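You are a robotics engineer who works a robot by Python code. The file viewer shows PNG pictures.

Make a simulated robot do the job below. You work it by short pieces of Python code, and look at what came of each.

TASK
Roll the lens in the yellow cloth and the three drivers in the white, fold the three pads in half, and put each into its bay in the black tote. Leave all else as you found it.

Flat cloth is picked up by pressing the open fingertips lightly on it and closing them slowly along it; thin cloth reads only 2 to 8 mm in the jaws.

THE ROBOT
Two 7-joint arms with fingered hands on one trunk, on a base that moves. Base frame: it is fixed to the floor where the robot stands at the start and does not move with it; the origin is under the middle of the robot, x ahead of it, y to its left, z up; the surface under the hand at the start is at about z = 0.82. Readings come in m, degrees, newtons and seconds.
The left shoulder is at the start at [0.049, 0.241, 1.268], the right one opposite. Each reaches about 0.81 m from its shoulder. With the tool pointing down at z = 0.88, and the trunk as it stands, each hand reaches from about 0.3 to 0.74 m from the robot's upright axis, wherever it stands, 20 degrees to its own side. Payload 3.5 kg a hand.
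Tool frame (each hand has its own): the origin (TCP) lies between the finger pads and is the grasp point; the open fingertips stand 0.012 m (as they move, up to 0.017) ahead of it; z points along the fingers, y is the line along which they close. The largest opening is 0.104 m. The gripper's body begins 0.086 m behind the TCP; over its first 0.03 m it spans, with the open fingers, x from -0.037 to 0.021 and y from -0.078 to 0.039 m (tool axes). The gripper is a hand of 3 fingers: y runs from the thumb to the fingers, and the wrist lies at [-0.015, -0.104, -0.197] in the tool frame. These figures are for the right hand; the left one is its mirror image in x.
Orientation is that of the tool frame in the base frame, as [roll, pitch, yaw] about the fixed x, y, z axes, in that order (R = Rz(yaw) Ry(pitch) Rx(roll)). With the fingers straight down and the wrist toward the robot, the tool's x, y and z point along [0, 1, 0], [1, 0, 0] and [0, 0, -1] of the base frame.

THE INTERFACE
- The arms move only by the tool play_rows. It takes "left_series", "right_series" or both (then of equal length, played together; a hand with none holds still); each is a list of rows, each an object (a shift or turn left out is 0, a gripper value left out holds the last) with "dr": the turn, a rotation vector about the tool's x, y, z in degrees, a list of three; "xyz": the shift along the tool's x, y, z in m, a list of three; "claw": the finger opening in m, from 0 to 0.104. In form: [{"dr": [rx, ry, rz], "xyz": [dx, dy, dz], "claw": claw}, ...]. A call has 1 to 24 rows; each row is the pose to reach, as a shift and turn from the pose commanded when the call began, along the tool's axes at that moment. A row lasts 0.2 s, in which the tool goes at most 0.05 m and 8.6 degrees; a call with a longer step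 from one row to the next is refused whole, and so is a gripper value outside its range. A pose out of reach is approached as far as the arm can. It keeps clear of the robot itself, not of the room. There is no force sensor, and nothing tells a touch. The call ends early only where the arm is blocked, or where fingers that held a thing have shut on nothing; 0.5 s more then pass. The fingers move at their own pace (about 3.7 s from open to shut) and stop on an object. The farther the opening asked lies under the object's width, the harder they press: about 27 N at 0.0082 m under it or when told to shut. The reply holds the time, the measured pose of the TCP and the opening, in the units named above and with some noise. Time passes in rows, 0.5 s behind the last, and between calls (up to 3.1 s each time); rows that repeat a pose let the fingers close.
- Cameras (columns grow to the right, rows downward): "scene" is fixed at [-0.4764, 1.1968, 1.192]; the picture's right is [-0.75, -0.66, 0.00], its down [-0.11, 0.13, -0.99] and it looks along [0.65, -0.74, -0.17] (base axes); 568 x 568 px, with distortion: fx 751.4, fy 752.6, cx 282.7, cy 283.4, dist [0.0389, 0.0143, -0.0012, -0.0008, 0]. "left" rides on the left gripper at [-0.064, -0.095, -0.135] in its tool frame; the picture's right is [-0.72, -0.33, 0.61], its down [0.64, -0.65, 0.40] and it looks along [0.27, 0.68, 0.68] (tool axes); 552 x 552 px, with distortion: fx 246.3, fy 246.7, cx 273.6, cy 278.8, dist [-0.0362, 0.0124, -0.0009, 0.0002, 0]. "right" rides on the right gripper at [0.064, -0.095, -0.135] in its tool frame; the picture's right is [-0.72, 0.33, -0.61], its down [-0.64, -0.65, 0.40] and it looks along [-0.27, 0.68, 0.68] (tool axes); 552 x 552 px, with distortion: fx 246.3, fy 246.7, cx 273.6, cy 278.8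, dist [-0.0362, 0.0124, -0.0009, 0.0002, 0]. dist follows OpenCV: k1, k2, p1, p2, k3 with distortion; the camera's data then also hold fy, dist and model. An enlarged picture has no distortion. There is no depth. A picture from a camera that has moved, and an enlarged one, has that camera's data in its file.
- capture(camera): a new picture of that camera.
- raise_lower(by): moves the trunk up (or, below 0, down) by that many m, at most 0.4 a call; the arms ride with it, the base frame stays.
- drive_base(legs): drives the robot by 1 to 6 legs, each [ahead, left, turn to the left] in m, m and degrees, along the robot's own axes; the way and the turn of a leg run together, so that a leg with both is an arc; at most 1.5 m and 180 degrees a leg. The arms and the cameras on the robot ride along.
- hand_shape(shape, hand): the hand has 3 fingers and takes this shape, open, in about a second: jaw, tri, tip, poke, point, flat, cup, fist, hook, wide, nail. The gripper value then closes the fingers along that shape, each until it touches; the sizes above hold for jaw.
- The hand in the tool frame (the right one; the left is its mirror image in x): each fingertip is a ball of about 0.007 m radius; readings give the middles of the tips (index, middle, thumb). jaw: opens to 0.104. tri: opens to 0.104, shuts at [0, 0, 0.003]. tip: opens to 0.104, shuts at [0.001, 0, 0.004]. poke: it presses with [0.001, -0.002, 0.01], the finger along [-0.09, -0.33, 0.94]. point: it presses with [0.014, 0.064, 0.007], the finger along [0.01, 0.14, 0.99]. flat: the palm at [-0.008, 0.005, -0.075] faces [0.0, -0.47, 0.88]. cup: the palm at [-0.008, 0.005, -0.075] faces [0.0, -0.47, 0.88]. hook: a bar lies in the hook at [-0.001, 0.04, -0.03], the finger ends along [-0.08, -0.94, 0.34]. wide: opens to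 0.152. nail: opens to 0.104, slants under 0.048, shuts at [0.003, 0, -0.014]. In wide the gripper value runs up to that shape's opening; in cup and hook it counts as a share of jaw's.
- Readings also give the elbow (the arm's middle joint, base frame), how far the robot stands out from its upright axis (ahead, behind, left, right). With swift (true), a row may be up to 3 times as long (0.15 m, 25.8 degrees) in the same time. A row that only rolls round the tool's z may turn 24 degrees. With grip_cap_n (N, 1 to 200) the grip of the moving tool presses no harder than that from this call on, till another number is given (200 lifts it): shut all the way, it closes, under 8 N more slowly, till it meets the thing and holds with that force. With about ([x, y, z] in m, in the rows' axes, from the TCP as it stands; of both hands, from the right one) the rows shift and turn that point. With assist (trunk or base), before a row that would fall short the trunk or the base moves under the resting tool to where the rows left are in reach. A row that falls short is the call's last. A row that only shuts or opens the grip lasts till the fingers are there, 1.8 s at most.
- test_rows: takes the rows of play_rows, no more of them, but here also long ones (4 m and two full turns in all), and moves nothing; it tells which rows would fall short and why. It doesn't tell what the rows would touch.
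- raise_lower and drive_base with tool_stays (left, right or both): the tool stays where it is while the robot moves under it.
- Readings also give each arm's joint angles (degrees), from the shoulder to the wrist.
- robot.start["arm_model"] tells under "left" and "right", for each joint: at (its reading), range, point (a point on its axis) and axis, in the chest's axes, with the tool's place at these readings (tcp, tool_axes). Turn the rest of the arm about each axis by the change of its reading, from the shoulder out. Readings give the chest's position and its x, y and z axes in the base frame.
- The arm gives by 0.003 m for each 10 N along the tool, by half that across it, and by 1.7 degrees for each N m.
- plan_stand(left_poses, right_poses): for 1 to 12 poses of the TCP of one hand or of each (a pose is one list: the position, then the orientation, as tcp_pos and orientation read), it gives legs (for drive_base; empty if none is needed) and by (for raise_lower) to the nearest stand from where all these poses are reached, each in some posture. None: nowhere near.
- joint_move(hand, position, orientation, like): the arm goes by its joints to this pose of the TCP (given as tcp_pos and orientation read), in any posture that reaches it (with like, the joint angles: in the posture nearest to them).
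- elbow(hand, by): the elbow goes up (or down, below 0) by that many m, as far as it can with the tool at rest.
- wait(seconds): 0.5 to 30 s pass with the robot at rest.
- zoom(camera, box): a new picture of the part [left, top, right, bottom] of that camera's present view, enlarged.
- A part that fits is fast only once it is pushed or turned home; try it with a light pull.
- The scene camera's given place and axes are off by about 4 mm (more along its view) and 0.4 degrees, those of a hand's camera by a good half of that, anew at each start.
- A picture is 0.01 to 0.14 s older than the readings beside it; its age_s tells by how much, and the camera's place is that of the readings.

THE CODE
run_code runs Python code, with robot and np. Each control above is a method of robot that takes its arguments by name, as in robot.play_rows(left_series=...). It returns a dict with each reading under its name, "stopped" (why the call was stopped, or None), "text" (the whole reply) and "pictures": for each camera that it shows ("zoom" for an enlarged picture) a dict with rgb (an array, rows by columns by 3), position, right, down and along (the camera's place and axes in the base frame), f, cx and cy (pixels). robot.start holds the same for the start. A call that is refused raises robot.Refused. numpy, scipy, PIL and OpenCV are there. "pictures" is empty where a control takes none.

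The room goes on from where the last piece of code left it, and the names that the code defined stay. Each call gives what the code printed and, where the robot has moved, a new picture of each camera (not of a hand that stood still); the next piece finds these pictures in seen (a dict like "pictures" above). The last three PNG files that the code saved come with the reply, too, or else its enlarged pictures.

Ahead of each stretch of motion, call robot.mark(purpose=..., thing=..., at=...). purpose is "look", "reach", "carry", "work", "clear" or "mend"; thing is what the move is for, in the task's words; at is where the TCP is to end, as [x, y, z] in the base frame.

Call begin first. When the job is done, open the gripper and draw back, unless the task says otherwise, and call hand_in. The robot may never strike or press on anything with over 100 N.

Request:
begin()

```text
The code runs in /workdir/runs/start0.
time_s: 0.0
left_tcp_pos: [0.3636, 0.1893, 0.9526]
left_orientation: [180.0, 0.0, 90.0]
left_gripper_width: 0.1037
left_shape: jaw
left_fingertips: [[-0.0061, 0.0581, 0.0026], [0.0113, 0.0588, 0.0045], [-0.0001, -0.0588, 0.0019]]
left_joint angles: [2.2, 11.9, -15.1, 142.2, -0.7, -101.2, 19.0]
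left_elbow: [0.064, 0.295, 0.9711]
right_tcp_pos: [0.4455, -0.1767, 0.9757]
right_orientation: [-179.9, 0.0, 90.1]
right_gripper_width: 0.1036
right_shape: jaw
right_fingertips: [[0.0068, 0.0584, 0.0041], [-0.0107, 0.0589, 0.0035], [0.0003, -0.0596, 0.002]]
right_joint angles: [24.2, 21.0, -24.8, 127.0, 10.9, -101.8, 32.6]
right_elbow: [0.169, -0.338, 1.007]
trunk travel left (down, up): [-0.364, 0.39]
robot x, y, heading: [0.005, -0.0025, -0.1]
stands out: [0.52, 0.24, 0.36, 0.41]
chest position: [0.0295, -0.0, 1.2698]
chest axes: [[0.9966, 0.0, -0.082], [0.0, 1.0, 0.0], [0.082, 0.0, 0.9966]]
at 0 s; pictures: scene, right, left
```

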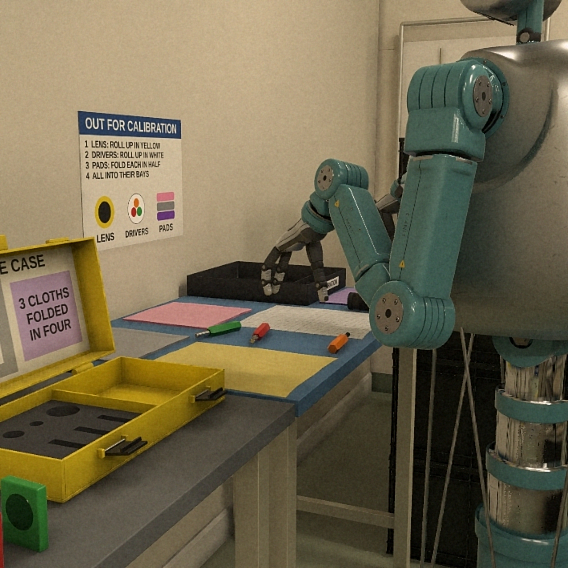

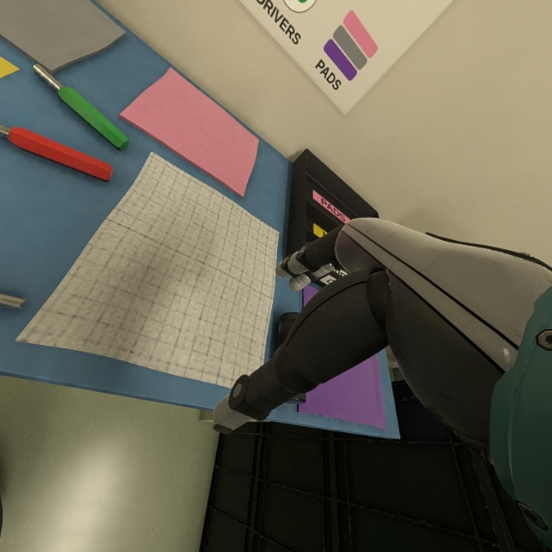

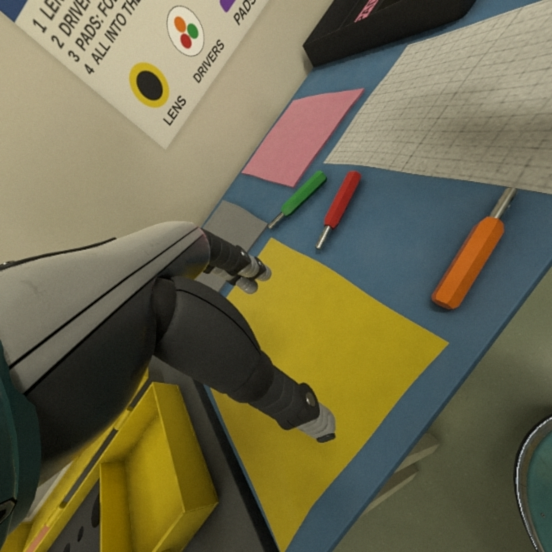

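```python
print(robot.start.keys())
for k,v in robot.start['pictures'].items():
    print(k,{a:(b if a!='rgb' else b.shape) for a,b in v.items()})
print(robot.start['arm_model'])
from PIL import Image
def save(im,name): Image.fromarray(np.asarray(im).astype(np.uint8)).save(name)
z=robot.zoom(camera='scene',box=[170,230,400,430]); save(z['pictures']['zoom']['rgb'],'a.png')
print({a:(b if a!='rgb' else b.shape) for a,b in z['pictures']['zoom'].items()})
z=robot.zoom(camera='scene',box=[60,100,220,260]); save(z['pictures']['zoom']['rgb'],'b.png')
z=robot.zoom(camera='scene',box=[270,240,380,350]); save(z['pictures']['zoom']['rgb'],'c.png')
```

```text
dict_keys(['stopped', 'text', 'time_s', 'left_tcp_pos', 'left_orientation', 'left_gripper_width', 'left_shape', 'left_fingertips', 'left_joint angles', 'left_elbow', 'right_tcp_pos', 'right_orientation', 'right_gripper_width', 'right_shape', 'right_fingertips', 'right_joint angles', 'right_elbow', 'trunk travel left (down, up)', 'robot x, y, heading', 'stands out', 'chest position', 'chest axes', 'pictures', 'arm_model'])
scene {'position': array([-0.4764,  1.1968,  1.192 ]), 'right': array([-0.7537, -0.6572,  0.    ]), 'down': array([-0.1096,  0.1257, -0.986 ]), 'along': array([ 0.648 , -0.7432, -0.1668]), 'f': 751.4, 'cx': 282.7, 'cy': 283.4, 'fy': 752.6, 'dist': array([ 0.0389,  0.0143, -0.0012, -0.0008,  0.    ]), 'model': 'radial', 'age_s': 0.027, 'rgb': (568, 568, 3)}
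right {'position': array([ 0.3505, -0.112 ,  1.1106]), 'right': array([ 0.3286, -0.7177,  0.614 ]), 'down': array([-0.6534, -0.6422, -0.4008]), 'along': array([ 0.682 , -0.2695, -0.6799]), 'f': 246.3, 'cx': 273.6, 'cy': 278.8, 'fy': 246.7, 'dist': array([-0.0362,  0.0124, -0.0009,  0.0002,  0.    ]), 'model': 'radial', 'age_s': 0.039, 'rgb': (552, 552, 3)}
left {'position': array([0.2689, 0.124 , 1.0882]), 'right': array([-0.327 , -0.7201, -0.612 ]), 'down': array([-0.6533,  0.6402, -0.4042]), 'along': array([ 0.6828,  0.2677, -0.6798]), 'f': 246.3, 'cx': 273.6, 'cy': 278.8, 'fy': 246.7, 'dist': array([-0.0362,  0.0124, -0.0009,  0.0002,  0.    ]), 'model': 'radial', 'age_s': 0.03, 'rgb': (552, 552, 3)}
{'left': {'at': [2.24, 11.86, -15.09, 142.15, -0.72, -101.24, 18.96], 'range': [[-66.0, 170.0], [-23.0, 147.0], [-147.0, 147.0], [2.0, 144.0], [-164.0, 164.0], [-115.0, 115.0], [-172.0, 172.0]], 'point': [[0.02, 0.1735, 0.0], [0.02, 0.2405, 0.0], [0.0235, 0.2591, -0.0885], [0.0593, 0.2952, -0.2954], [0.1321, 0.2646, -0.245], [0.2387, 0.2043, -0.1007], [0.2753, 0.2043, -0.1417]], 'axis': [[0.0, -1.0, 0.0], [0.9992, 0.0, 0.0391], [-0.0383, -0.2055, 0.9779], [-0.2524, -0.9449, -0.2084], [-0.563, 0.3186, -0.7626], [-0.2424, -0.9458, -0.2161], [-0.6652, -0.0001, 0.7466]], 'slides': [False, False, False, False, False, False, False], 'tcp': [0.3589, 0.1892, -0.2887], 'tool_axes': [[-0.0002, 1.0, 0.0], [0.9966, 0.0001, 0.082], [0.082, 0.0, -0.9966]]}, 'right': {'at': [24.2, 21.05, -24.82, 127.01, 10.94, -101.79, 32.64], 'range': [[-66.0, 170.0], [-23.0, 147.0], [-147.0, 147.0], [2.0, 144.0], [-164.0, 164.0], [-115.0, 115.0], [-172.0, 172.0]], 'point': [[0.02, -0.1735, 0.0], [0.02, -0.2405, 0.0], [0.0546, -0.273, -0.077], [0.1609, -0.3376, -0.25], [0.2279, -0.2919, -0.2031], [0.3188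, -0.1918, -0.0707], [0.3553, -0.1918, -0.1118]], 'axis': [[0.0, -1.0, 0.0], [-0.9121, 0.0, -0.4099], [0.3826, -0.3592, -0.8513], [0.2493, -0.847, 0.4694], [0.4802, 0.5291, 0.6996], [0.4043, -0.8413, 0.3587], [0.6639, 0.0002, -0.7478]], 'slides': [False, False, False, False, False, False, False], 'tcp': [0.4387, -0.1767, -0.2589], 'tool_axes': [[-0.0012, 1.0, -0.0007], [0.9968, 0.0012, 0.0802], [0.0802, -0.0006, -0.9968]]}}
{'position': array([-0.4764,  1.1968,  1.192 ]), 'right': array([-0.7537, -0.6572,  0.    ]), 'down': array([-0.1096,  0.1257, -0.986 ]), 'along': array([ 0.648 , -0.7432, -0.1668]), 'f': 1857.4, 'cx': 278.2, 'cy': 168.9, 'age_s': 0.027, 'rgb': (568, 568, 3)}
at 0 s; pictures: a.png, b.png, c.png
```

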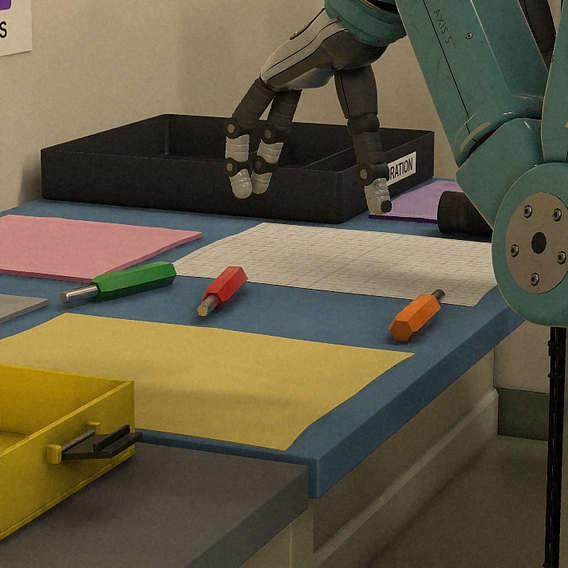

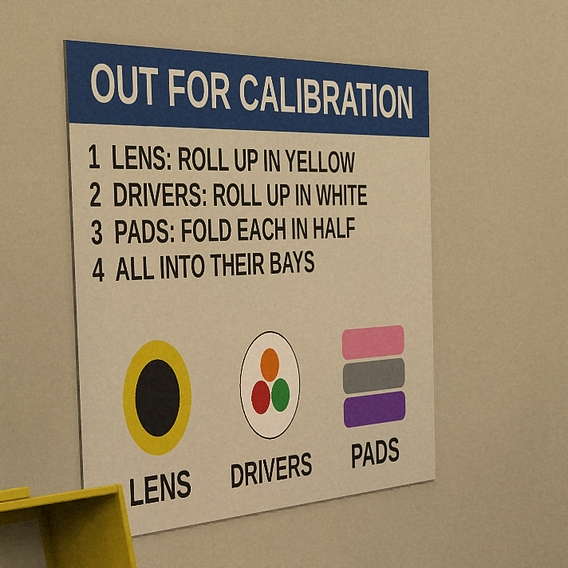

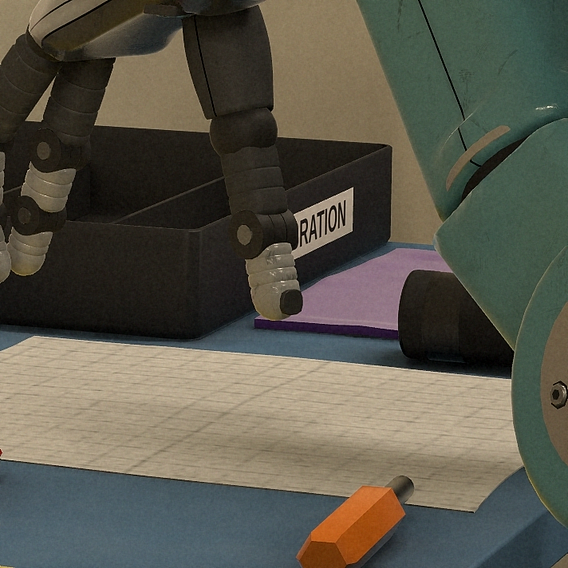

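```python
import cv2
from scipy.spatial.transform import Rotation as Rot
def proj(c,P):
    P=np.asarray(P,float); d=P-np.asarray(c['position'])
    z=d@np.asarray(c['along']); x=(d@np.asarray(c['right']))/z; y=(d@np.asarray(c['down']))/z
    if c.get('dist') is not None:
        k1,k2,p1,p2,k3=c['dist']; r2=x*x+y*y; s=1+k1*r2+k2*r2*r2+k3*r2**3
        x,y=x*s+2*p1*x*y+p2*(r2+2*x*x), y*s+p1*(r2+2*y*y)+2*p2*x*y
    u=c['f']*x+c['cx']; v=c.get('fy',c['f'])*y+c['cy']
    return np.stack([np.where(z>0,u,-1e4),np.where(z>0,v,-1e4)],-1)
def ray(c,u,v):
    if c.get('dist') is not None:
        K=np.array([[c['f'],0,c['cx']],[0,c.get('fy',c['f']),c['cy']],[0,0,1.]])
        x,y=cv2.undistortPoints(np.array([[[u,v]]],float),K,np.array(c['dist'],float))[0,0]
    else: x,y=(u-c['cx'])/c['f'],(v-c['cy'])/c['f']
    d=x*np.asarray(c['right'])+y*np.asarray(c['down'])+np.asarray(c['along']); return d/np.linalg.norm(d)
def hit(c,u,v,z=0.82):
    d=ray(c,u,v); p=np.asarray(c['position']); return p+d*(z-p[2])/d[2]
def tri(*obs):
    A=np.zeros((3,3));b=np.zeros(3)
    for c,u,v in obs:
        d=ray(c,u,v);M=np.eye(3)-np.outer(d,d);A+=M;b+=M@np.asarray(c['position'])
    P=np.linalg.solve(A,b)
    return P,[round(float(np.linalg.norm(np.cross(P-np.asarray(c['position']),ray(c,u,v)))),4) for c,u,v in obs]
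def top(c,xr=(0.25,0.85),yr=(-0.65,0.55),z=0.82,s=900,grid=0.05):
    H=int((xr[1]-xr[0])*s);W=int((yr[1]-yr[0])*s)
    X=xr[1]-(np.arange(H)[:,None]+0*np.arange(W)[None])/s; Y=yr[1]-(np.arange(W)[None]+0*np.arange(H)[:,None])/s
    uv=proj(c,np.stack([X,Y,np.full_like(X,z)],-1)).astype(np.float32)
    im=cv2.remap(np.ascontiguousarray(c['rgb']),uv[...,0],uv[...,1],cv2.INTER_CUBIC)
    im=np.ascontiguousarray(im)
    if grid:
        ov=im.copy()
        for x in np.arange(np.ceil(xr[0]/grid)*grid,xr[1],grid):
            r=int(round((xr[1]-x)*s));cv2.line(ov,(0,r),(W,r),(0,255,255),1)
        for y in np.arange(np.ceil(yr[0]/grid)*grid,yr[1],grid):
            q=int(round((yr[1]-y)*s));cv2.line(ov,(q,0),(q,H),(0,255,255),1)
        im=cv2.addWeighted(ov,0.25,im,0.75,0)
        for x in np.arange(np.ceil(xr[0]/grid)*grid,xr[1],grid):
            r=int(round((xr[1]-x)*s));cv2.putText(im,'%.2f'%x,(0,r),0,0.35,(255,255,255),1)
        for y in np.arange(np.ceil(yr[0]/grid)*grid,yr[1],grid):
            q=int(round((yr[1]-y)*s));cv2.putText(im,'%.2f'%y,(q-14,10),0,0.33,(255,255,255),1)
    return im
S0=robot.start['pictures']
save(top(S0['left']),'a.png');save(top(S0['right']),'b.png');save(top(S0['scene']),'c.png')
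```

```text
at 0 s; pictures: a.png, b.png, c.png
```

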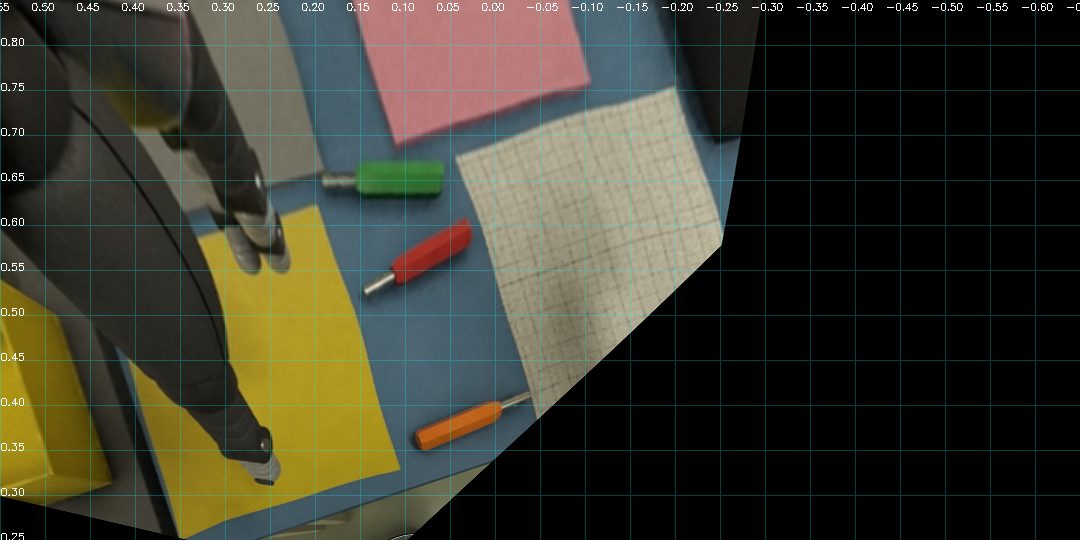

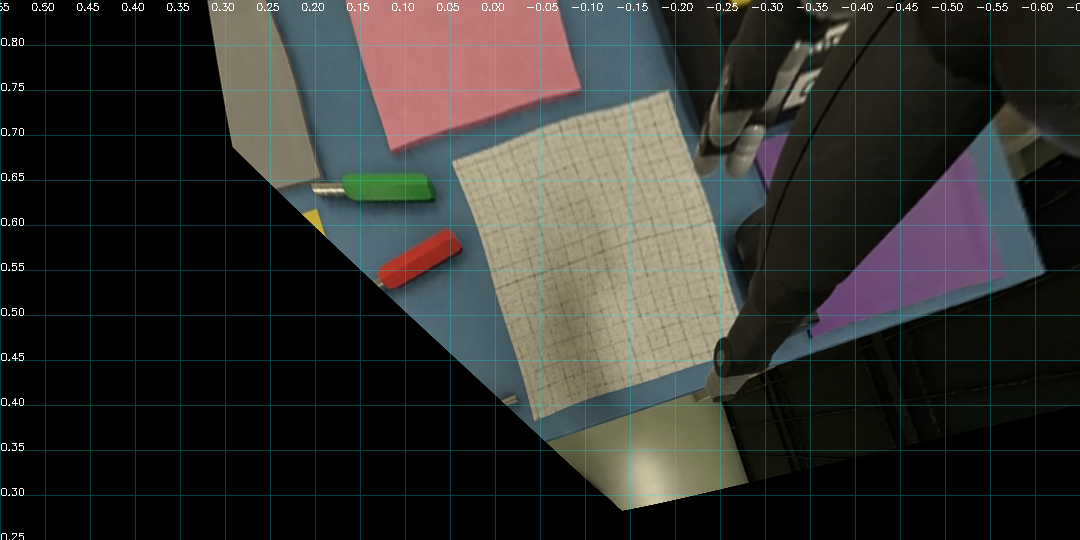

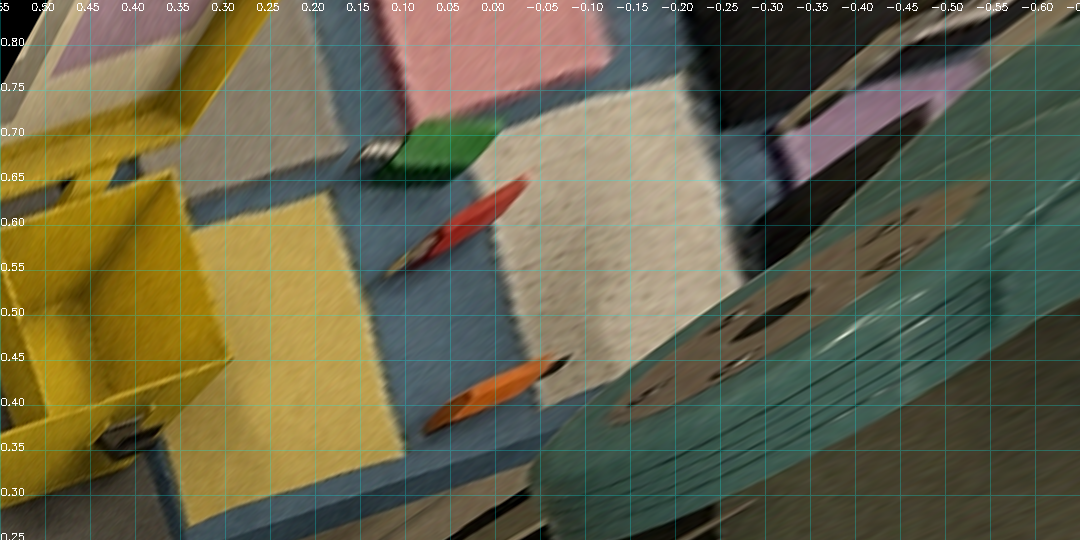

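```python
save(top(S0['right'],xr=(0.3,1.15),yr=(-0.7,0.45),s=900),'a.png')
save(top(S0['left'],xr=(0.2,1.15),yr=(-0.45,0.7),s=900),'c.png')
z=robot.zoom(camera='right',box=[260,130,420,290]); save(z['pictures']['zoom']['rgb'],'b.png')
```

```text
at 0 s; pictures: a.png, c.png, b.png
```

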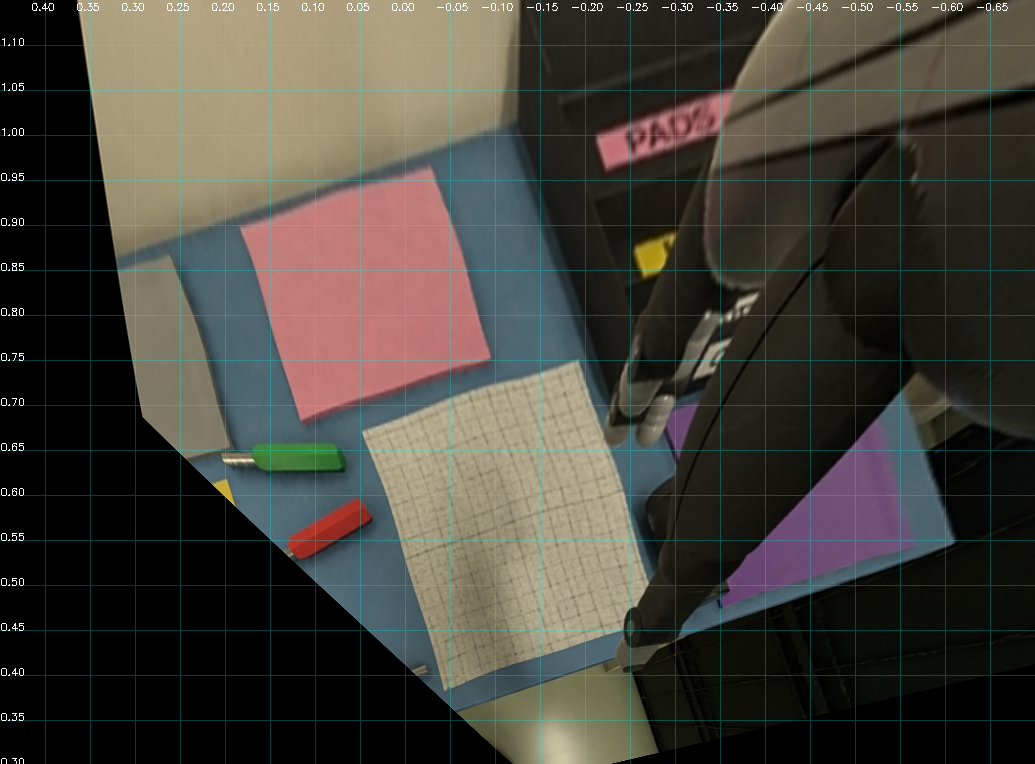

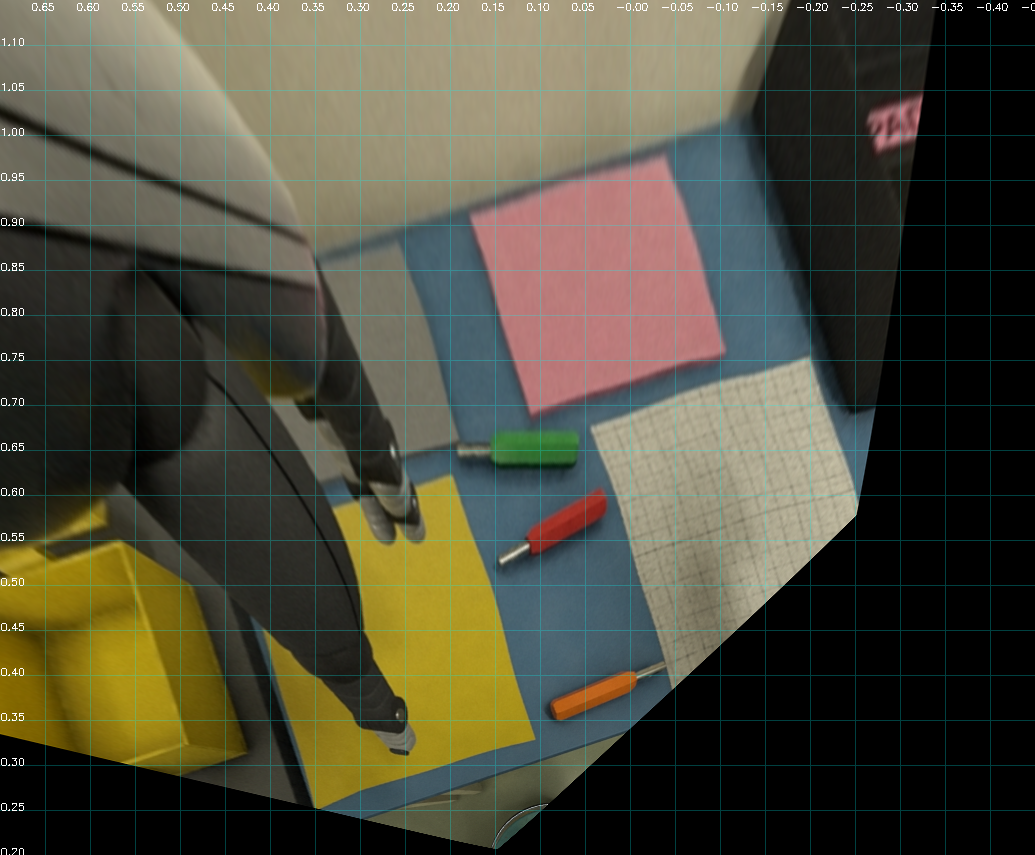

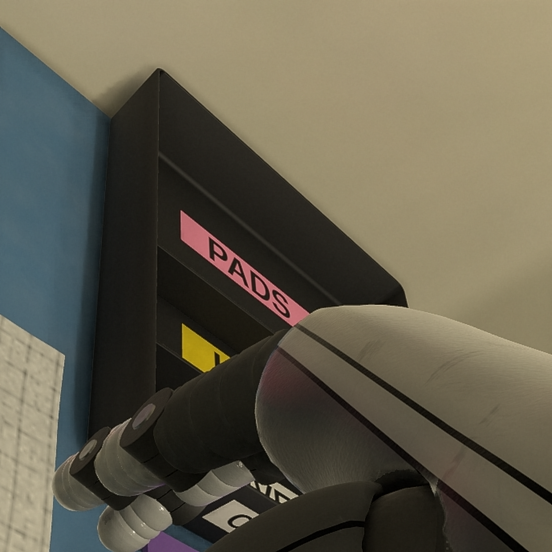

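```python
z=robot.zoom(camera='right',box=[240,270,420,450]); save(z['pictures']['zoom']['rgb'],'a.png')
z=robot.zoom(camera='left',box=[290,0,490,200]); save(z['pictures']['zoom']['rgb'],'b.png')
z=robot.zoom(camera='scene',box=[0,200,284,568]); save(z['pictures']['zoom']['rgb'],'c.png')
```

```text
at 0 s; pictures: a.png, b.png, c.png
```

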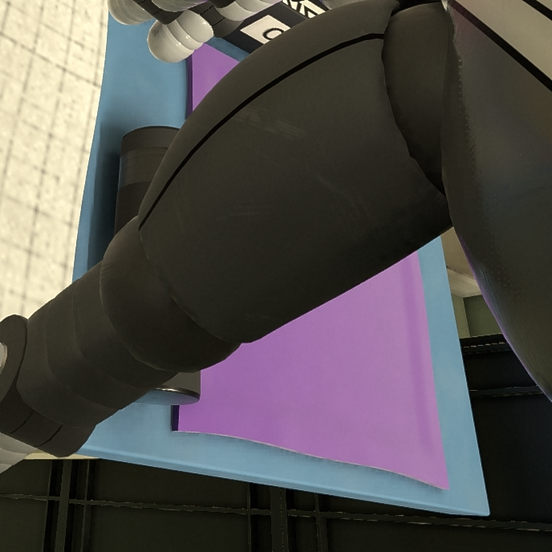

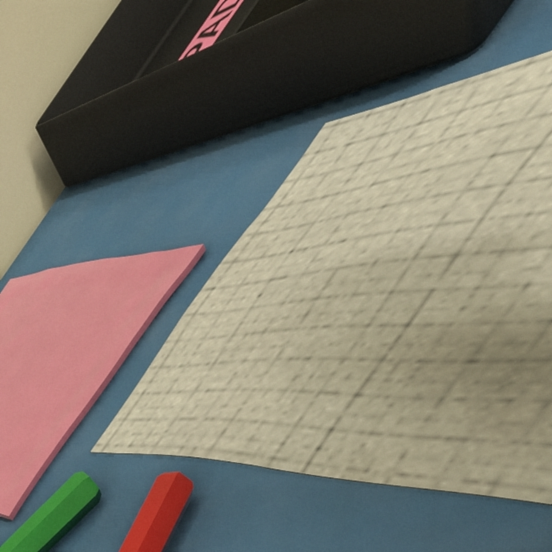

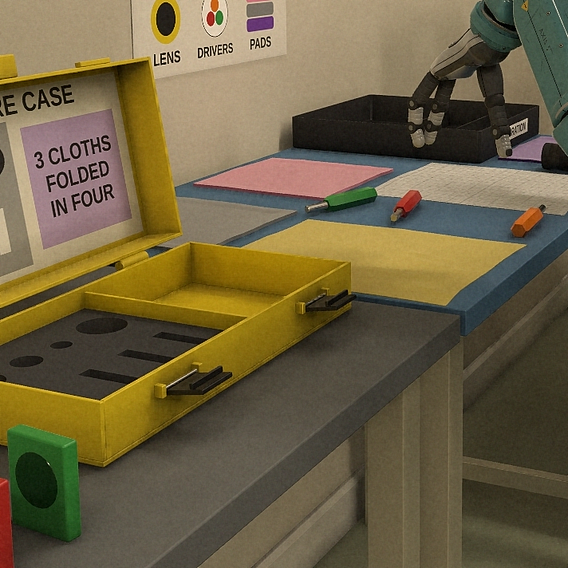

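```python
def zm(cam,box,name=None):
    c=robot.zoom(camera=cam,box=list(box))['pictures']['zoom']
    if name: save(c['rgb'],name)
    return c
zR=zm('right',[90,50,300,260],'a.png'); zL=zm('left',[220,30,430,240],'b.png'); zS=zm('scene',[170,230,370,430],'c.png')
```

```text
at 0 s; pictures: a.png, b.png, c.png
```

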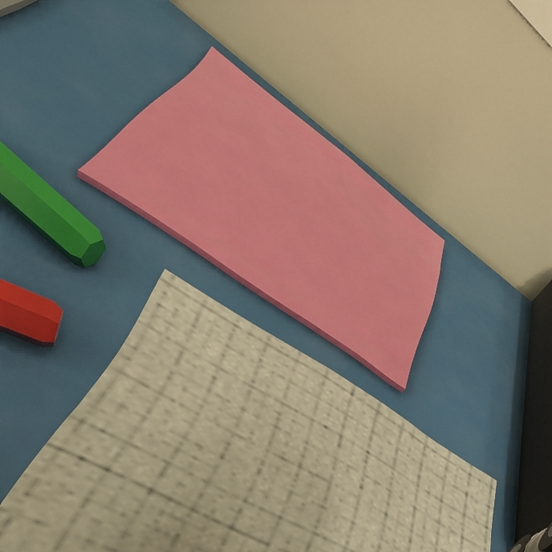

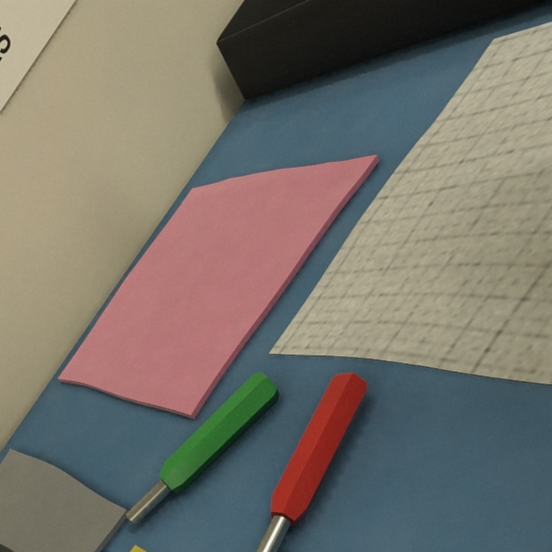

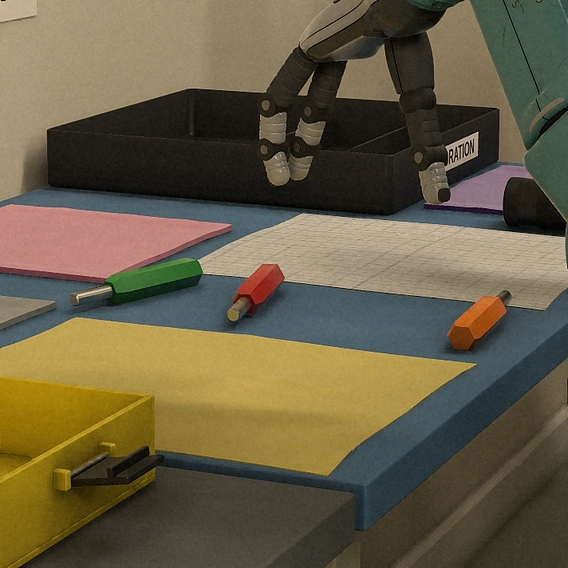

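```python
np.set_printoptions(precision=4,suppress=True,linewidth=160)
TH=np.radians(18.0)
U=np.array([np.cos(TH),np.sin(TH),0]);V=np.array([-np.sin(TH),np.cos(TH),0]);Z=np.array([0,0,1.])
RT=np.stack([U,V,Z],1)
def T(p): return np.asarray(p)@RT   # base->table
def B(p): return np.asarray(p)@RT.T
def show(n,*o):
    P,e=tri(*o); print(n,T(P),e); return P
show('white FL RL',(zR,165,269),(zL,270,353))
show('white FR RL',(zR,497,481),(zL,494,38))
show('white FR RLS',(zR,497,481),(zL,494,38),(zS,303,213))
show('pink NL',(zR,78,171),(zL,192,415))
show('pink NR',(zR,405,388),(zL,377,155))
show('pink NR S',(zR,405,388),(zL,377,155),(zS,232,225))
show('pink FL',(zR,212,46),(zL,58,379))
show('pink FR',(zR,445,240),(zL,192,188))
show('yel FR LS',(zL,134,545),(zS,77,318))
show('yel NR LS',(S0['left'],448,343),(zS,476,364))
show('white NL RS',(S0['right'],16,341),(zS,545,309))
show('tote FL top',(zL,217,43),(zS,47,129),(S0['right'],306.5,149.7))
show('tote FL bot',(zL,245,99),(zS,49,186),(zR,532,301))
show('tote NL bot',(S0['left'],290+478*200/552,52*200/552),(zS,392,214))
for n,(u,v) in dict(FR=(190,89),NR=(499,108),NL=(392,152),FL=(47,129)).items():
    for z in (0.875,0.88,0.885): print(n,z,T(hit(zS,u,v,z)))
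for n,(u,v) in dict(FR=(402,283),FL=(160,69)).items():
    for z in (0.875,0.88,0.885): print('R',n,z,T(hit(S0['right'],260+u*160/552,130+v*160/552,z)))
print('edge',T(hit(S0['right'],0,374)),T(hit(S0['right'],212,409)),T(hit(S0['right'],400,438)),T(hit(S0['left'],551,262)),T(hit(S0['left'],312,551)))
```

```text
white FL RL [ 0.6481 -0.1626  0.824 ] [0.0002, 0.0002]
white FR RL [ 0.6461 -0.4111  0.8261] [0.0, 0.0]
white FR RLS [ 0.6544 -0.4163  0.8218] [0.0021, 0.0033, 0.004]
pink NL [ 0.676  -0.1037  0.8271] [0.0006, 0.0006]
pink NR [ 0.6724 -0.32    0.8303] [0.0002, 0.0002]
pink NR S [ 0.6803 -0.3232  0.8264] [0.0019, 0.0032, 0.0034]
pink FL [ 0.896  -0.1055  0.8277] [0.0008, 0.0008]
pink FR [ 0.8906 -0.3226  0.8296] [0.0005, 0.0005]
yel FR LS [ 0.6524 -0.0032  0.8221] [0.0014, 0.0014]
yel NR LS [0.3491 0.0009 0.8223] [0.0041, 0.0041]
white NL RS [ 0.3528 -0.1602  0.8223] [0.0033, 0.0033]
tote FL top [ 0.927  -0.4376  0.8748] [0.0024, 0.0046, 0.004]
tote FL bot [ 0.9248 -0.4348  0.8235] [0.0033, 0.0026, 0.0023]
tote NL bot [ 0.5796 -0.439   0.8224] [0.0033, 0.0033]
FR 0.875 [ 0.9396 -0.7573  0.875 ]
FR 0.88 [ 0.9234 -0.7251  0.88  ]
FR 0.885 [ 0.9073 -0.6928  0.885 ]
NR 0.875 [ 0.5892 -0.7548  0.875 ]
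NR 0.88 [ 0.5786 -0.7226  0.88  ]
NR 0.885 [ 0.568  -0.6904  0.885 ]
NL 0.875 [ 0.5923 -0.4631  0.875 ]
NL 0.88 [ 0.5817 -0.4355  0.88  ]
NL 0.885 [ 0.571  -0.4079  0.885 ]
FL 0.875 [ 0.9411 -0.4567  0.875 ]
FL 0.88 [ 0.925  -0.4293  0.88  ]
FL 0.885 [ 0.9088 -0.4018  0.885 ]
R FR 0.875 [ 0.9229 -0.7324  0.875 ]
R FR 0.88 [ 0.9097 -0.7215  0.88  ]
R FR 0.885 [ 0.8964 -0.7105  0.885 ]
R FL 0.875 [ 0.9137 -0.4325  0.875 ]
R FL 0.88 [ 0.9007 -0.4278  0.88  ]
R FL 0.885 [ 0.8876 -0.4232  0.885 ]
edge [ 0.3242 -0.1646  0.82  ] [ 0.3275 -0.3497  0.82  ] [ 0.3324 -0.7503  0.82  ] [ 0.3226 -0.1007  0.82  ] [0.3299 0.2238 0.82  ]
at 0 s; pictures: none, as the robot has not moved
```

```python
zR2=zm('right',[240,270,420,450]); zS2=zm('scene',[320,270,390,340])
def draw(im,c,pts,col=(0,255,0),closed=False):
    uv=proj(c,np.asarray(pts)); cv2.polylines(im,[np.round(uv*8).astype(np.int32)],closed,col,1,cv2.LINE_AA,3)
def cyl(im,c,p0,p1,r,col=(0,255,0)):
    p0,p1=np.asarray(p0),np.asarray(p1);a=(p1-p0)/np.linalg.norm(p1-p0);e1=np.cross(a,Z);e1/=np.linalg.norm(e1);e2=np.cross(a,e1)
    t=np.linspace(0,2*np.pi,40)[:,None]
    for p in(p0,p1): draw(im,c,p+r*(np.cos(t)*e1+np.sin(t)*e2),col)
    n=np.cross(a,p0-c['position']);n/=np.linalg.norm(n)
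    for s in(1,-1): draw(im,c,[p0+s*r*n,p1+s*r*n],col)
def gam(im,g=0.6): return np.ascontiguousarray((255*(np.asarray(im)/255.)**g).astype(np.uint8))
for (u,v) in [(120,150),(116,225),(200,385),(200,370),(165,403),(160,127)]: print((u,v),T(hit(zR2,u,v,0.842)))
for c,n in((zR2,'a.png'),(zS2,'b.png')):
    im=gam(c['rgb']); cyl(im,c,B([0.36,-0.452,0.842]),B([0.475,-0.452,0.842]),0.022); save(im,n)
print(T(hit(S0['left'],515,480,0.2)),T(hit(S0['left'],515,480,0.3)))
```

```text
(120, 150) [ 0.4566 -0.4181  0.842 ]
(116, 225) [ 0.4186 -0.4194  0.842 ]
(200, 385) [ 0.3594 -0.4752  0.842 ]
(200, 370) [ 0.3658 -0.4751  0.842 ]
(165, 403) [ 0.3488 -0.4543  0.842 ]
(160, 127) [ 0.479  -0.4432  0.842 ]
[0.2069 0.109  0.2   ] [0.2167 0.1007 0.3   ]
at 0 s; pictures: a.png, b.png
```

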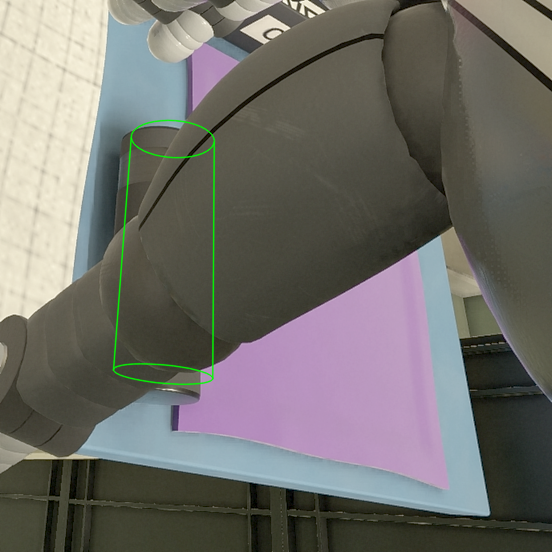

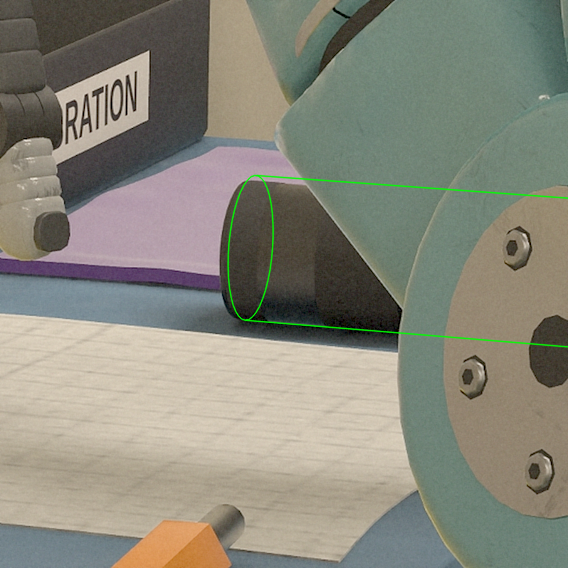

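```python
from scipy.spatial.transform import Slerp
R0=np.array([[0,1,0],[1,0,0],[0,0,-1.]]).T
def ori(h=0,p=0,r=0):
    "tool orientation: heading of tool y from table u, forward pitch, roll about the heading"
    return RT@Rot.from_euler('z',h,degrees=True).as_matrix()@Rot.from_euler('x',r,degrees=True).as_matrix()@Rot.from_euler('y',-p,degrees=True).as_matrix()@R0
def W(u,v,z,h=0,p=0,r=0,c=None): return (B([u,v,z]),ori(h,p,r),c)
last=dict(robot.start); CMD={}
def meas(hand,r=None):
    r=r or last
    return np.array(r[hand+'_tcp_pos']),Rot.from_euler('xyz',r[hand+'_orientation'],degrees=True).as_matrix()
def sync(*hands):
    for h in hands or('left','right'): CMD[h]=meas(h)
sync()
def torows(hand,poses,base=None):
    p0,Rb=base or CMD[hand]; out=[]
    for p,R,c in poses:
        d={'xyz':[float(x) for x in Rb.T@(p-p0)],'dr':[float(x) for x in np.degrees(Rot.from_matrix(Rb.T@R).as_rotvec())]}
        if c is not None: d['claw']=float(c)
        out.append(d)
    return out
def ang(A,Bm): return np.degrees(np.linalg.norm(Rot.from_matrix(A.T@Bm).as_rotvec()))
def seg(a,b,n=None,v=0.04,w=7.5):
    if n is None: n=int(max(1,np.ceil(np.linalg.norm(b[0]-a[0])/v-1e-6),np.ceil(ang(a[1],b[1])/w-1e-6)))
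    s=Slerp([0,1],Rot.from_matrix([a[1],b[1]]))
    return [(a[0]+(b[0]-a[0])*t,s(t).as_matrix(),b[2]) for t in np.arange(1,n+1)/n]
def path(hand,*wps,start=None):
    "wps: pose or (pose,n)"
    cur=start or (CMD[hand][0],CMD[hand][1],None); out=[]
    for w in wps:
        n=None
        if len(w)==2: w,n=w
        out+=seg(cur,w,n); cur=w
    return out
def soften(hand,poses,k=1,start=None):
    "round the corners of a path, ends fixed"
    P=np.array([(start or CMD[hand])[0]]+[p[0] for p in poses])
    for _ in range(k): P[1:-1]=0.25*P[:-2]+0.5*P[1:-1]+0.25*P[2:]
    return [(P[i+1],p[1],p[2]) for i,p in enumerate(poses)]
def hpr(R):
    M=RT.T@R@R0.T; h,r,p=Rot.from_matrix(M).as_euler('ZXY',degrees=True); return np.round([h,-p,r],1)
def status(r=None):
    r=r or last
    for h in('left','right'):
        p,R=meas(h,r); print(h,'T',T(p),'hpr',hpr(R),'w',r[h+'_gripper_width'],'err',np.round(T(p-CMD[h][0])*1000,1),round(ang(R,CMD[h][1]),1),'q',r[h+'_joint angles'])
    b=r['robot x, y, heading']; print('base',T([b[0],b[1],0])[:2],round(b[2]-18,1),'chest',T(r['chest position']),'t',r['time_s'],'stopped',r['stopped'])
LOG=[]
def play(left=None,right=None,quiet=False,**kw):
    global last
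    n=max(len(left or[]),len(right or[]))
    for s in(left,right):
        if s: s+= [s[-1]]*(n-len(s))
    k=int(np.ceil(n/24)); m=int(np.ceil(n/k))
    for i in range(0,n,m):
        a={}
        if left: a['left_series']=torows('left',left[i:i+m])
        if right: a['right_series']=torows('right',right[i:i+m])
        r=robot.play_rows(**a,**kw); last=r; LOG.append(r)
        for h,s in(('left',left),('right',right)):
            if s: CMD[h]=s[i:i+m][-1][:2]
        if r['stopped']:
            print('STOPPED',r['text']); status(); sync(*[h for h,s in(('left',left),('right',right)) if s]); return False
    if not quiet: status()
    return True
def mv(r,*hands):
    global last
    last=r; LOG.append(r); sync(*hands); status(); return r
def test(left=None,right=None):
    a={}
    if left: a['left_series']=torows('left',left)
    if right: a['right_series']=torows('right',right)
    r=robot.test_rows(**a); print(r['text']); return r
def mark(purpose,thing,uvz): robot.mark(purpose=purpose,thing=thing,at=[float(x) for x in B(uvz)])
print(hpr(CMD['right'][1]))
r=test(right=[W(0.412,-0.446,0.93,h=-90),W(0.412,-0.446,0.842,h=-90)])
print(r.keys())
r=test(right=[W(0.412,-0.446,0.93,h=90),W(0.412,-0.446,0.842,h=90)])
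```

```text
[-17.9  -0.1   0. ]
every row is in reach
right fingertips at the last pose, as now bent (base frame): [[0.553, -0.35, 0.839], [0.537, -0.356, 0.838], [0.511, -0.241, 0.84]]
dict_keys(['stopped', 'text', 'every row is in reach', 'right fingertips at the last pose, as now bent (base frame)', 'pictures'])
right hand would fall short: row 2 (row 2: the arm is stretched; short by 0.028 m and 0.0 degrees; the last pose is in reach with the trunk moved by -0.1 m; with assist the robot looks for a place from which the rows are in reach)
right fingertips at the last pose, as now bent (base frame): [[0.506, -0.244, 0.839], [0.522, -0.237, 0.838], [0.548, -0.353, 0.84]]
at 0 s; pictures: scene
```

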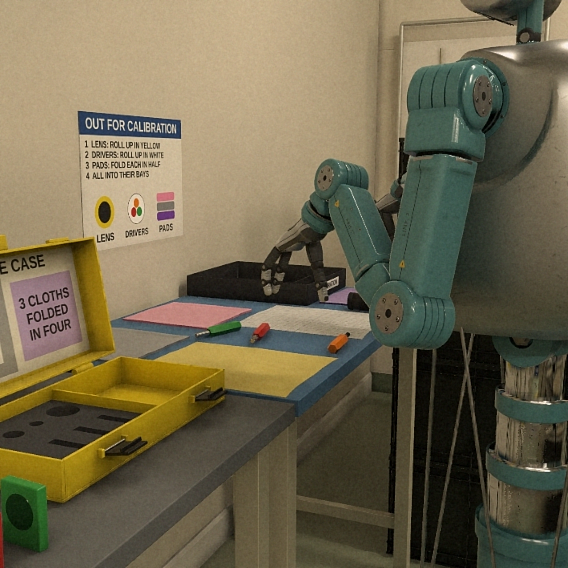

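```python
mark('reach','lens',[0.412,-0.446,0.90])
p=path('right',(W(0.412,-0.446,0.90,h=-90,c=0.072),11))
play(right=p)
c=robot.capture(camera='right')['pictures']['right']
def topT(c,ur,vr,z=0.821,s=1500,grid=0.05,g=1.0):
    H=int((ur[1]-ur[0])*s);Wd=int((vr[1]-vr[0])*s)
    X=ur[1]-(np.arange(H)[:,None]+0*np.arange(Wd)[None])/s; Y=vr[1]-(np.arange(Wd)[None]+0*np.arange(H)[:,None])/s
    uv=proj(c,B(np.stack([X,Y,np.full_like(X,z)],-1))).astype(np.float32)
    im=gam(cv2.remap(np.ascontiguousarray(c['rgb']),uv[...,0],uv[...,1],cv2.INTER_CUBIC),g)
    ov=im.copy(); xs=np.arange(np.ceil(ur[0]/grid)*grid,ur[1],grid); ys=np.arange(np.ceil(vr[0]/grid)*grid,vr[1],grid)
    for x in xs: r=int(round((ur[1]-x)*s));cv2.line(ov,(0,r),(Wd,r),(0,255,255),1)
    for y in ys: q=int(round((vr[1]-y)*s));cv2.line(ov,(q,0),(q,H),(0,255,255),1)
    im=cv2.addWeighted(ov,0.3,im,0.7,0)
    for x in xs: cv2.putText(im,'%.2f'%x,(0,int(round((ur[1]-x)*s))),0,0.4,(255,255,255),1)
    for y in ys: cv2.putText(im,'%.2f'%y,(int(round((vr[1]-y)*s))-16,12),0,0.4,(255,255,255),1)
    return im
im=gam(c['rgb']); cyl(im,c,B([0.351,-0.446,0.842]),B([0.473,-0.446,0.842]),0.022); save(cv2.resize(im,None,fx=1.6,fy=1.6,interpolation=cv2.INTER_CUBIC),'a.png')
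save(topT(c,(0.28,0.7),(-0.8,-0.25)),'b.png')
```

```text
left T [0.4045 0.0676 0.9526] hpr [-18.   0.   0.] w 0.1037 err [ 0.2 -0.1  0. ] 0.0 q [2.2, 11.9, -15.1, 142.1, -0.7, -101.2, 19.0]
right T [ 0.4117 -0.4465  0.8996] hpr [-90.1  -0.    0. ] w 0.0735 err [-0.3 -0.5 -0.4] 0.1 q [34.5, 7.7, -16.5, 84.7, -23.0, -106.2, 76.0]
base [ 0.004  -0.0039] -18.1 chest [ 0.0283 -0.0092  1.2698] t 2.6 stopped None
at 3 s; pictures: scene, right, a.png, b.png
```

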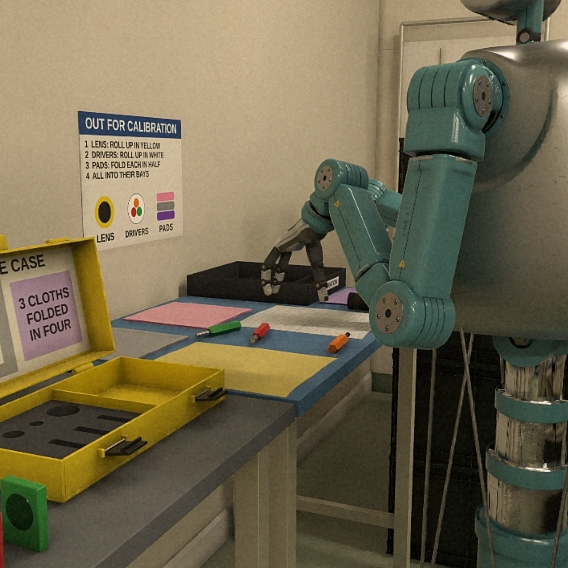

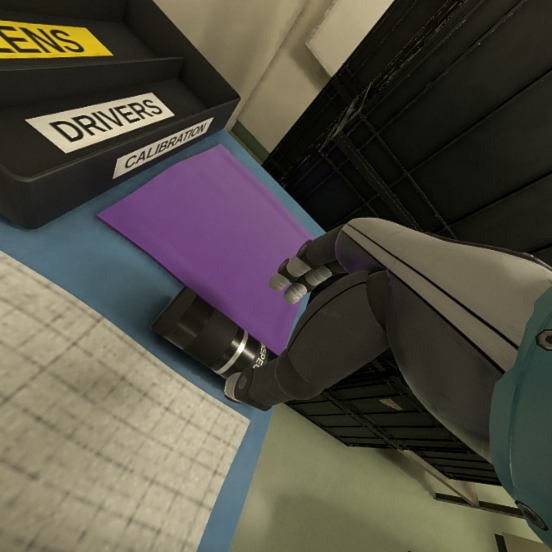

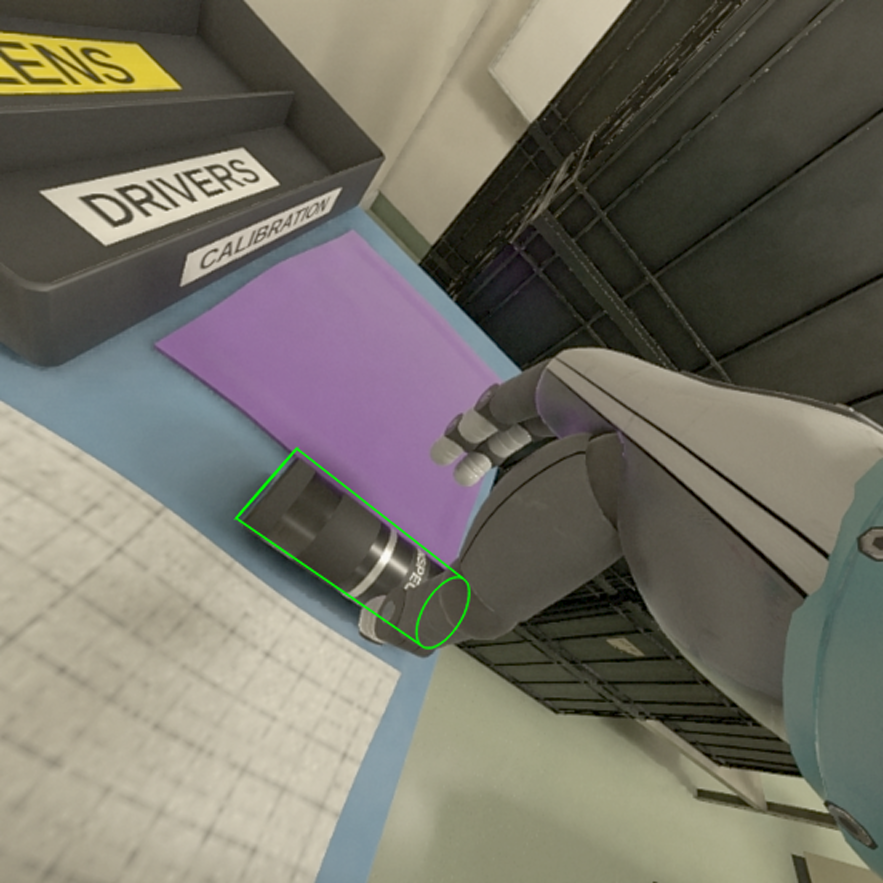

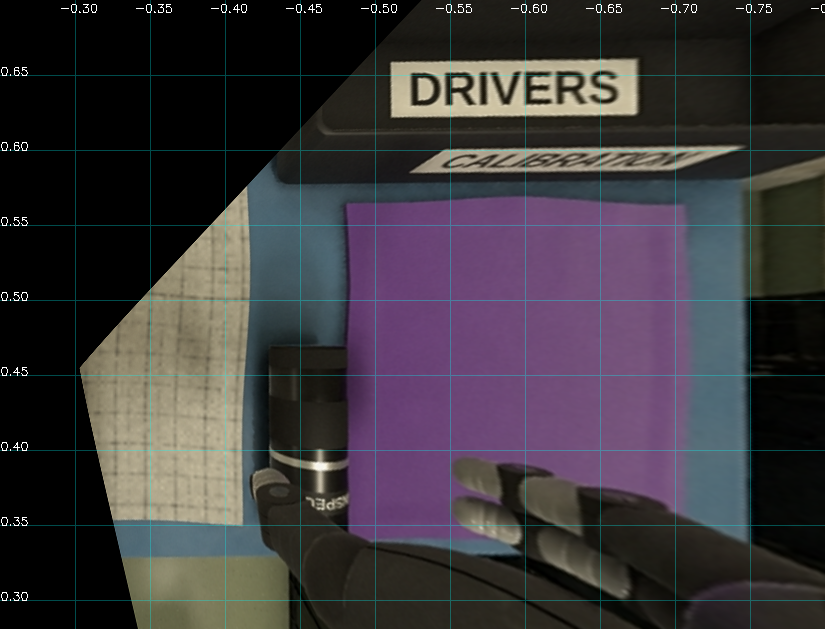

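```python
C1=c
z1=zm('right',[0,0,260,260]); save(gam(z1['rgb']),'a.png')
save(topT(C1,(-0.8,1.0),(-2.0,-0.2),z=0.0,s=450,grid=0.2,g=0.7),'b.png')
```

```text
at 3 s; pictures: a.png, b.png
```

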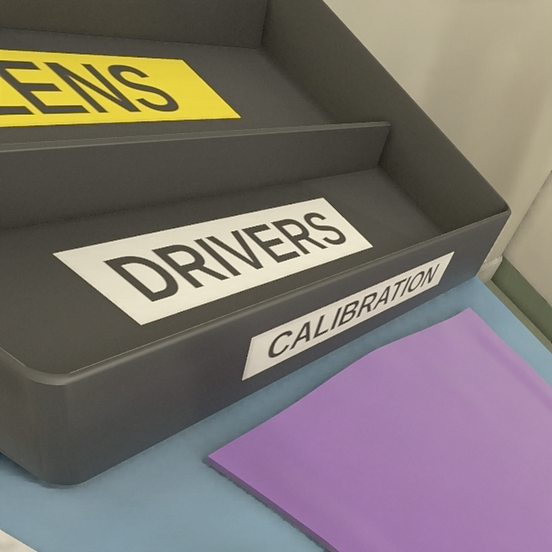

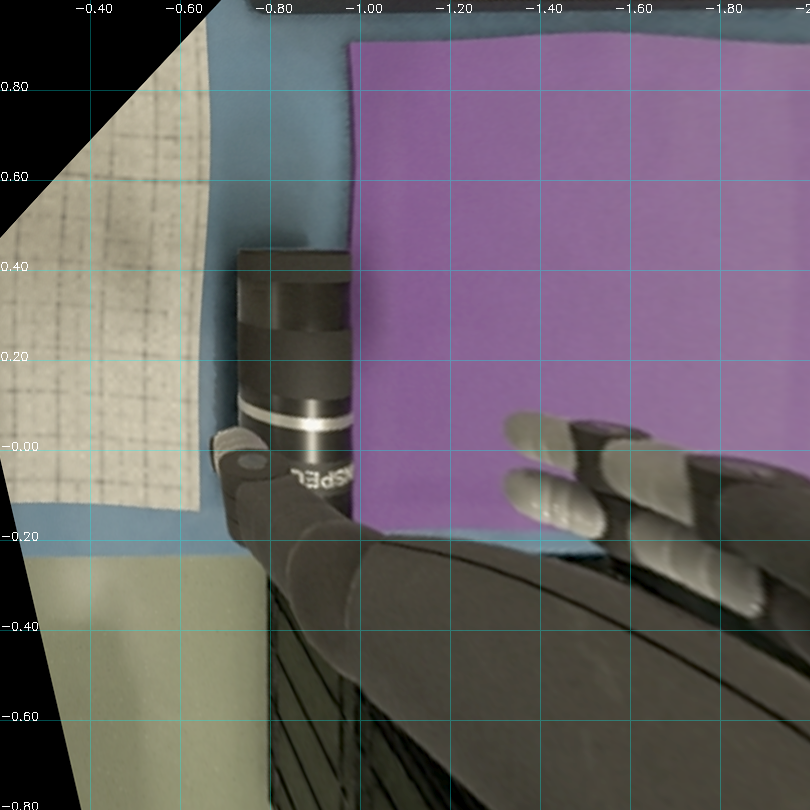

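```python
def hitv(c,u,v,vv):
    d=T(ray(c,u,v));p=T(c['position']);return p+d*(vv-p[1])/d[1]
for n,uv in dict(d1bot=(378,166),d1botL=(0,229),d2bot=(260,48),d2botL=(0,23)).items(): print(n,T(hit(z1,*uv,0.824)))
print('d1top',hitv(z1,390,124,-0.722),'NRtop',hitv(z1,510,210,-0.727),'NRbot',T(hit(z1,478,276,0.82)),'NLbot',T(hit(z1,55,488,0.82)))
for uv in[(401,138),(392,530),(480,505),(470,340)]: print('rack',hitv(S0['scene'],*uv,-0.8))
for uv in[(232,132),(420,0),(345,445),(288,405)]: print('rack',hitv(C1,*uv,-0.8))
mark('reach','lens',[0.411,-0.4455,0.843])
p=path('right',(W(0.411,-0.4455,0.86,h=-90,c=0.066),2),(W(0.411,-0.4455,0.843,h=-90,c=0.06),2),(W(0.411,-0.4455,0.843,h=-90,c=0.03),5))
play(right=p,grip_cap_n=15)
```

```text
d1bot [ 0.6723 -0.7466  0.824 ]
d1botL [ 0.6689 -0.5013  0.824 ]
d2bot [ 0.7618 -0.7416  0.824 ]
d2botL [ 0.7617 -0.5878  0.824 ]
d1top [ 0.6618 -0.722   0.8628] NRtop [ 0.5774 -0.727   0.8808] NRbot [ 0.5795 -0.7482  0.82  ] NLbot [ 0.5801 -0.435   0.82  ]
rack [ 0.4489 -0.8     1.2403]
rack [ 0.446  -0.8     0.0768]
rack [ 0.1914 -0.8     0.2066]
rack [ 0.2377 -0.8     0.6862]
rack [ 0.5795 -0.8     0.7975]
rack [ 0.484 -0.8    1.079]
rack [-0.7779 -0.8    -0.0173]
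rack [-0.3174 -0.8    -0.0124]
left T [0.4043 0.0677 0.9526] hpr [-18.   0.   0.] w 0.1037 err [0. 0. 0.] 0.0 q [2.2, 11.9, -15.1, 142.1, -0.7, -101.2, 19.0]
right T [ 0.4112 -0.4458  0.8432] hpr [-89.9   0.1   0.1] w 0.0364 err [ 0.2 -0.3  0.2] 0.2 q [31.8, 6.6, -16.7, 76.9, -23.9, -97.0, 80.7]
base [ 0.004  -0.0039] -18.1 chest [ 0.0282 -0.0091  1.2699] t 5.5 stopped None
at 6 s; pictures: scene, right
```

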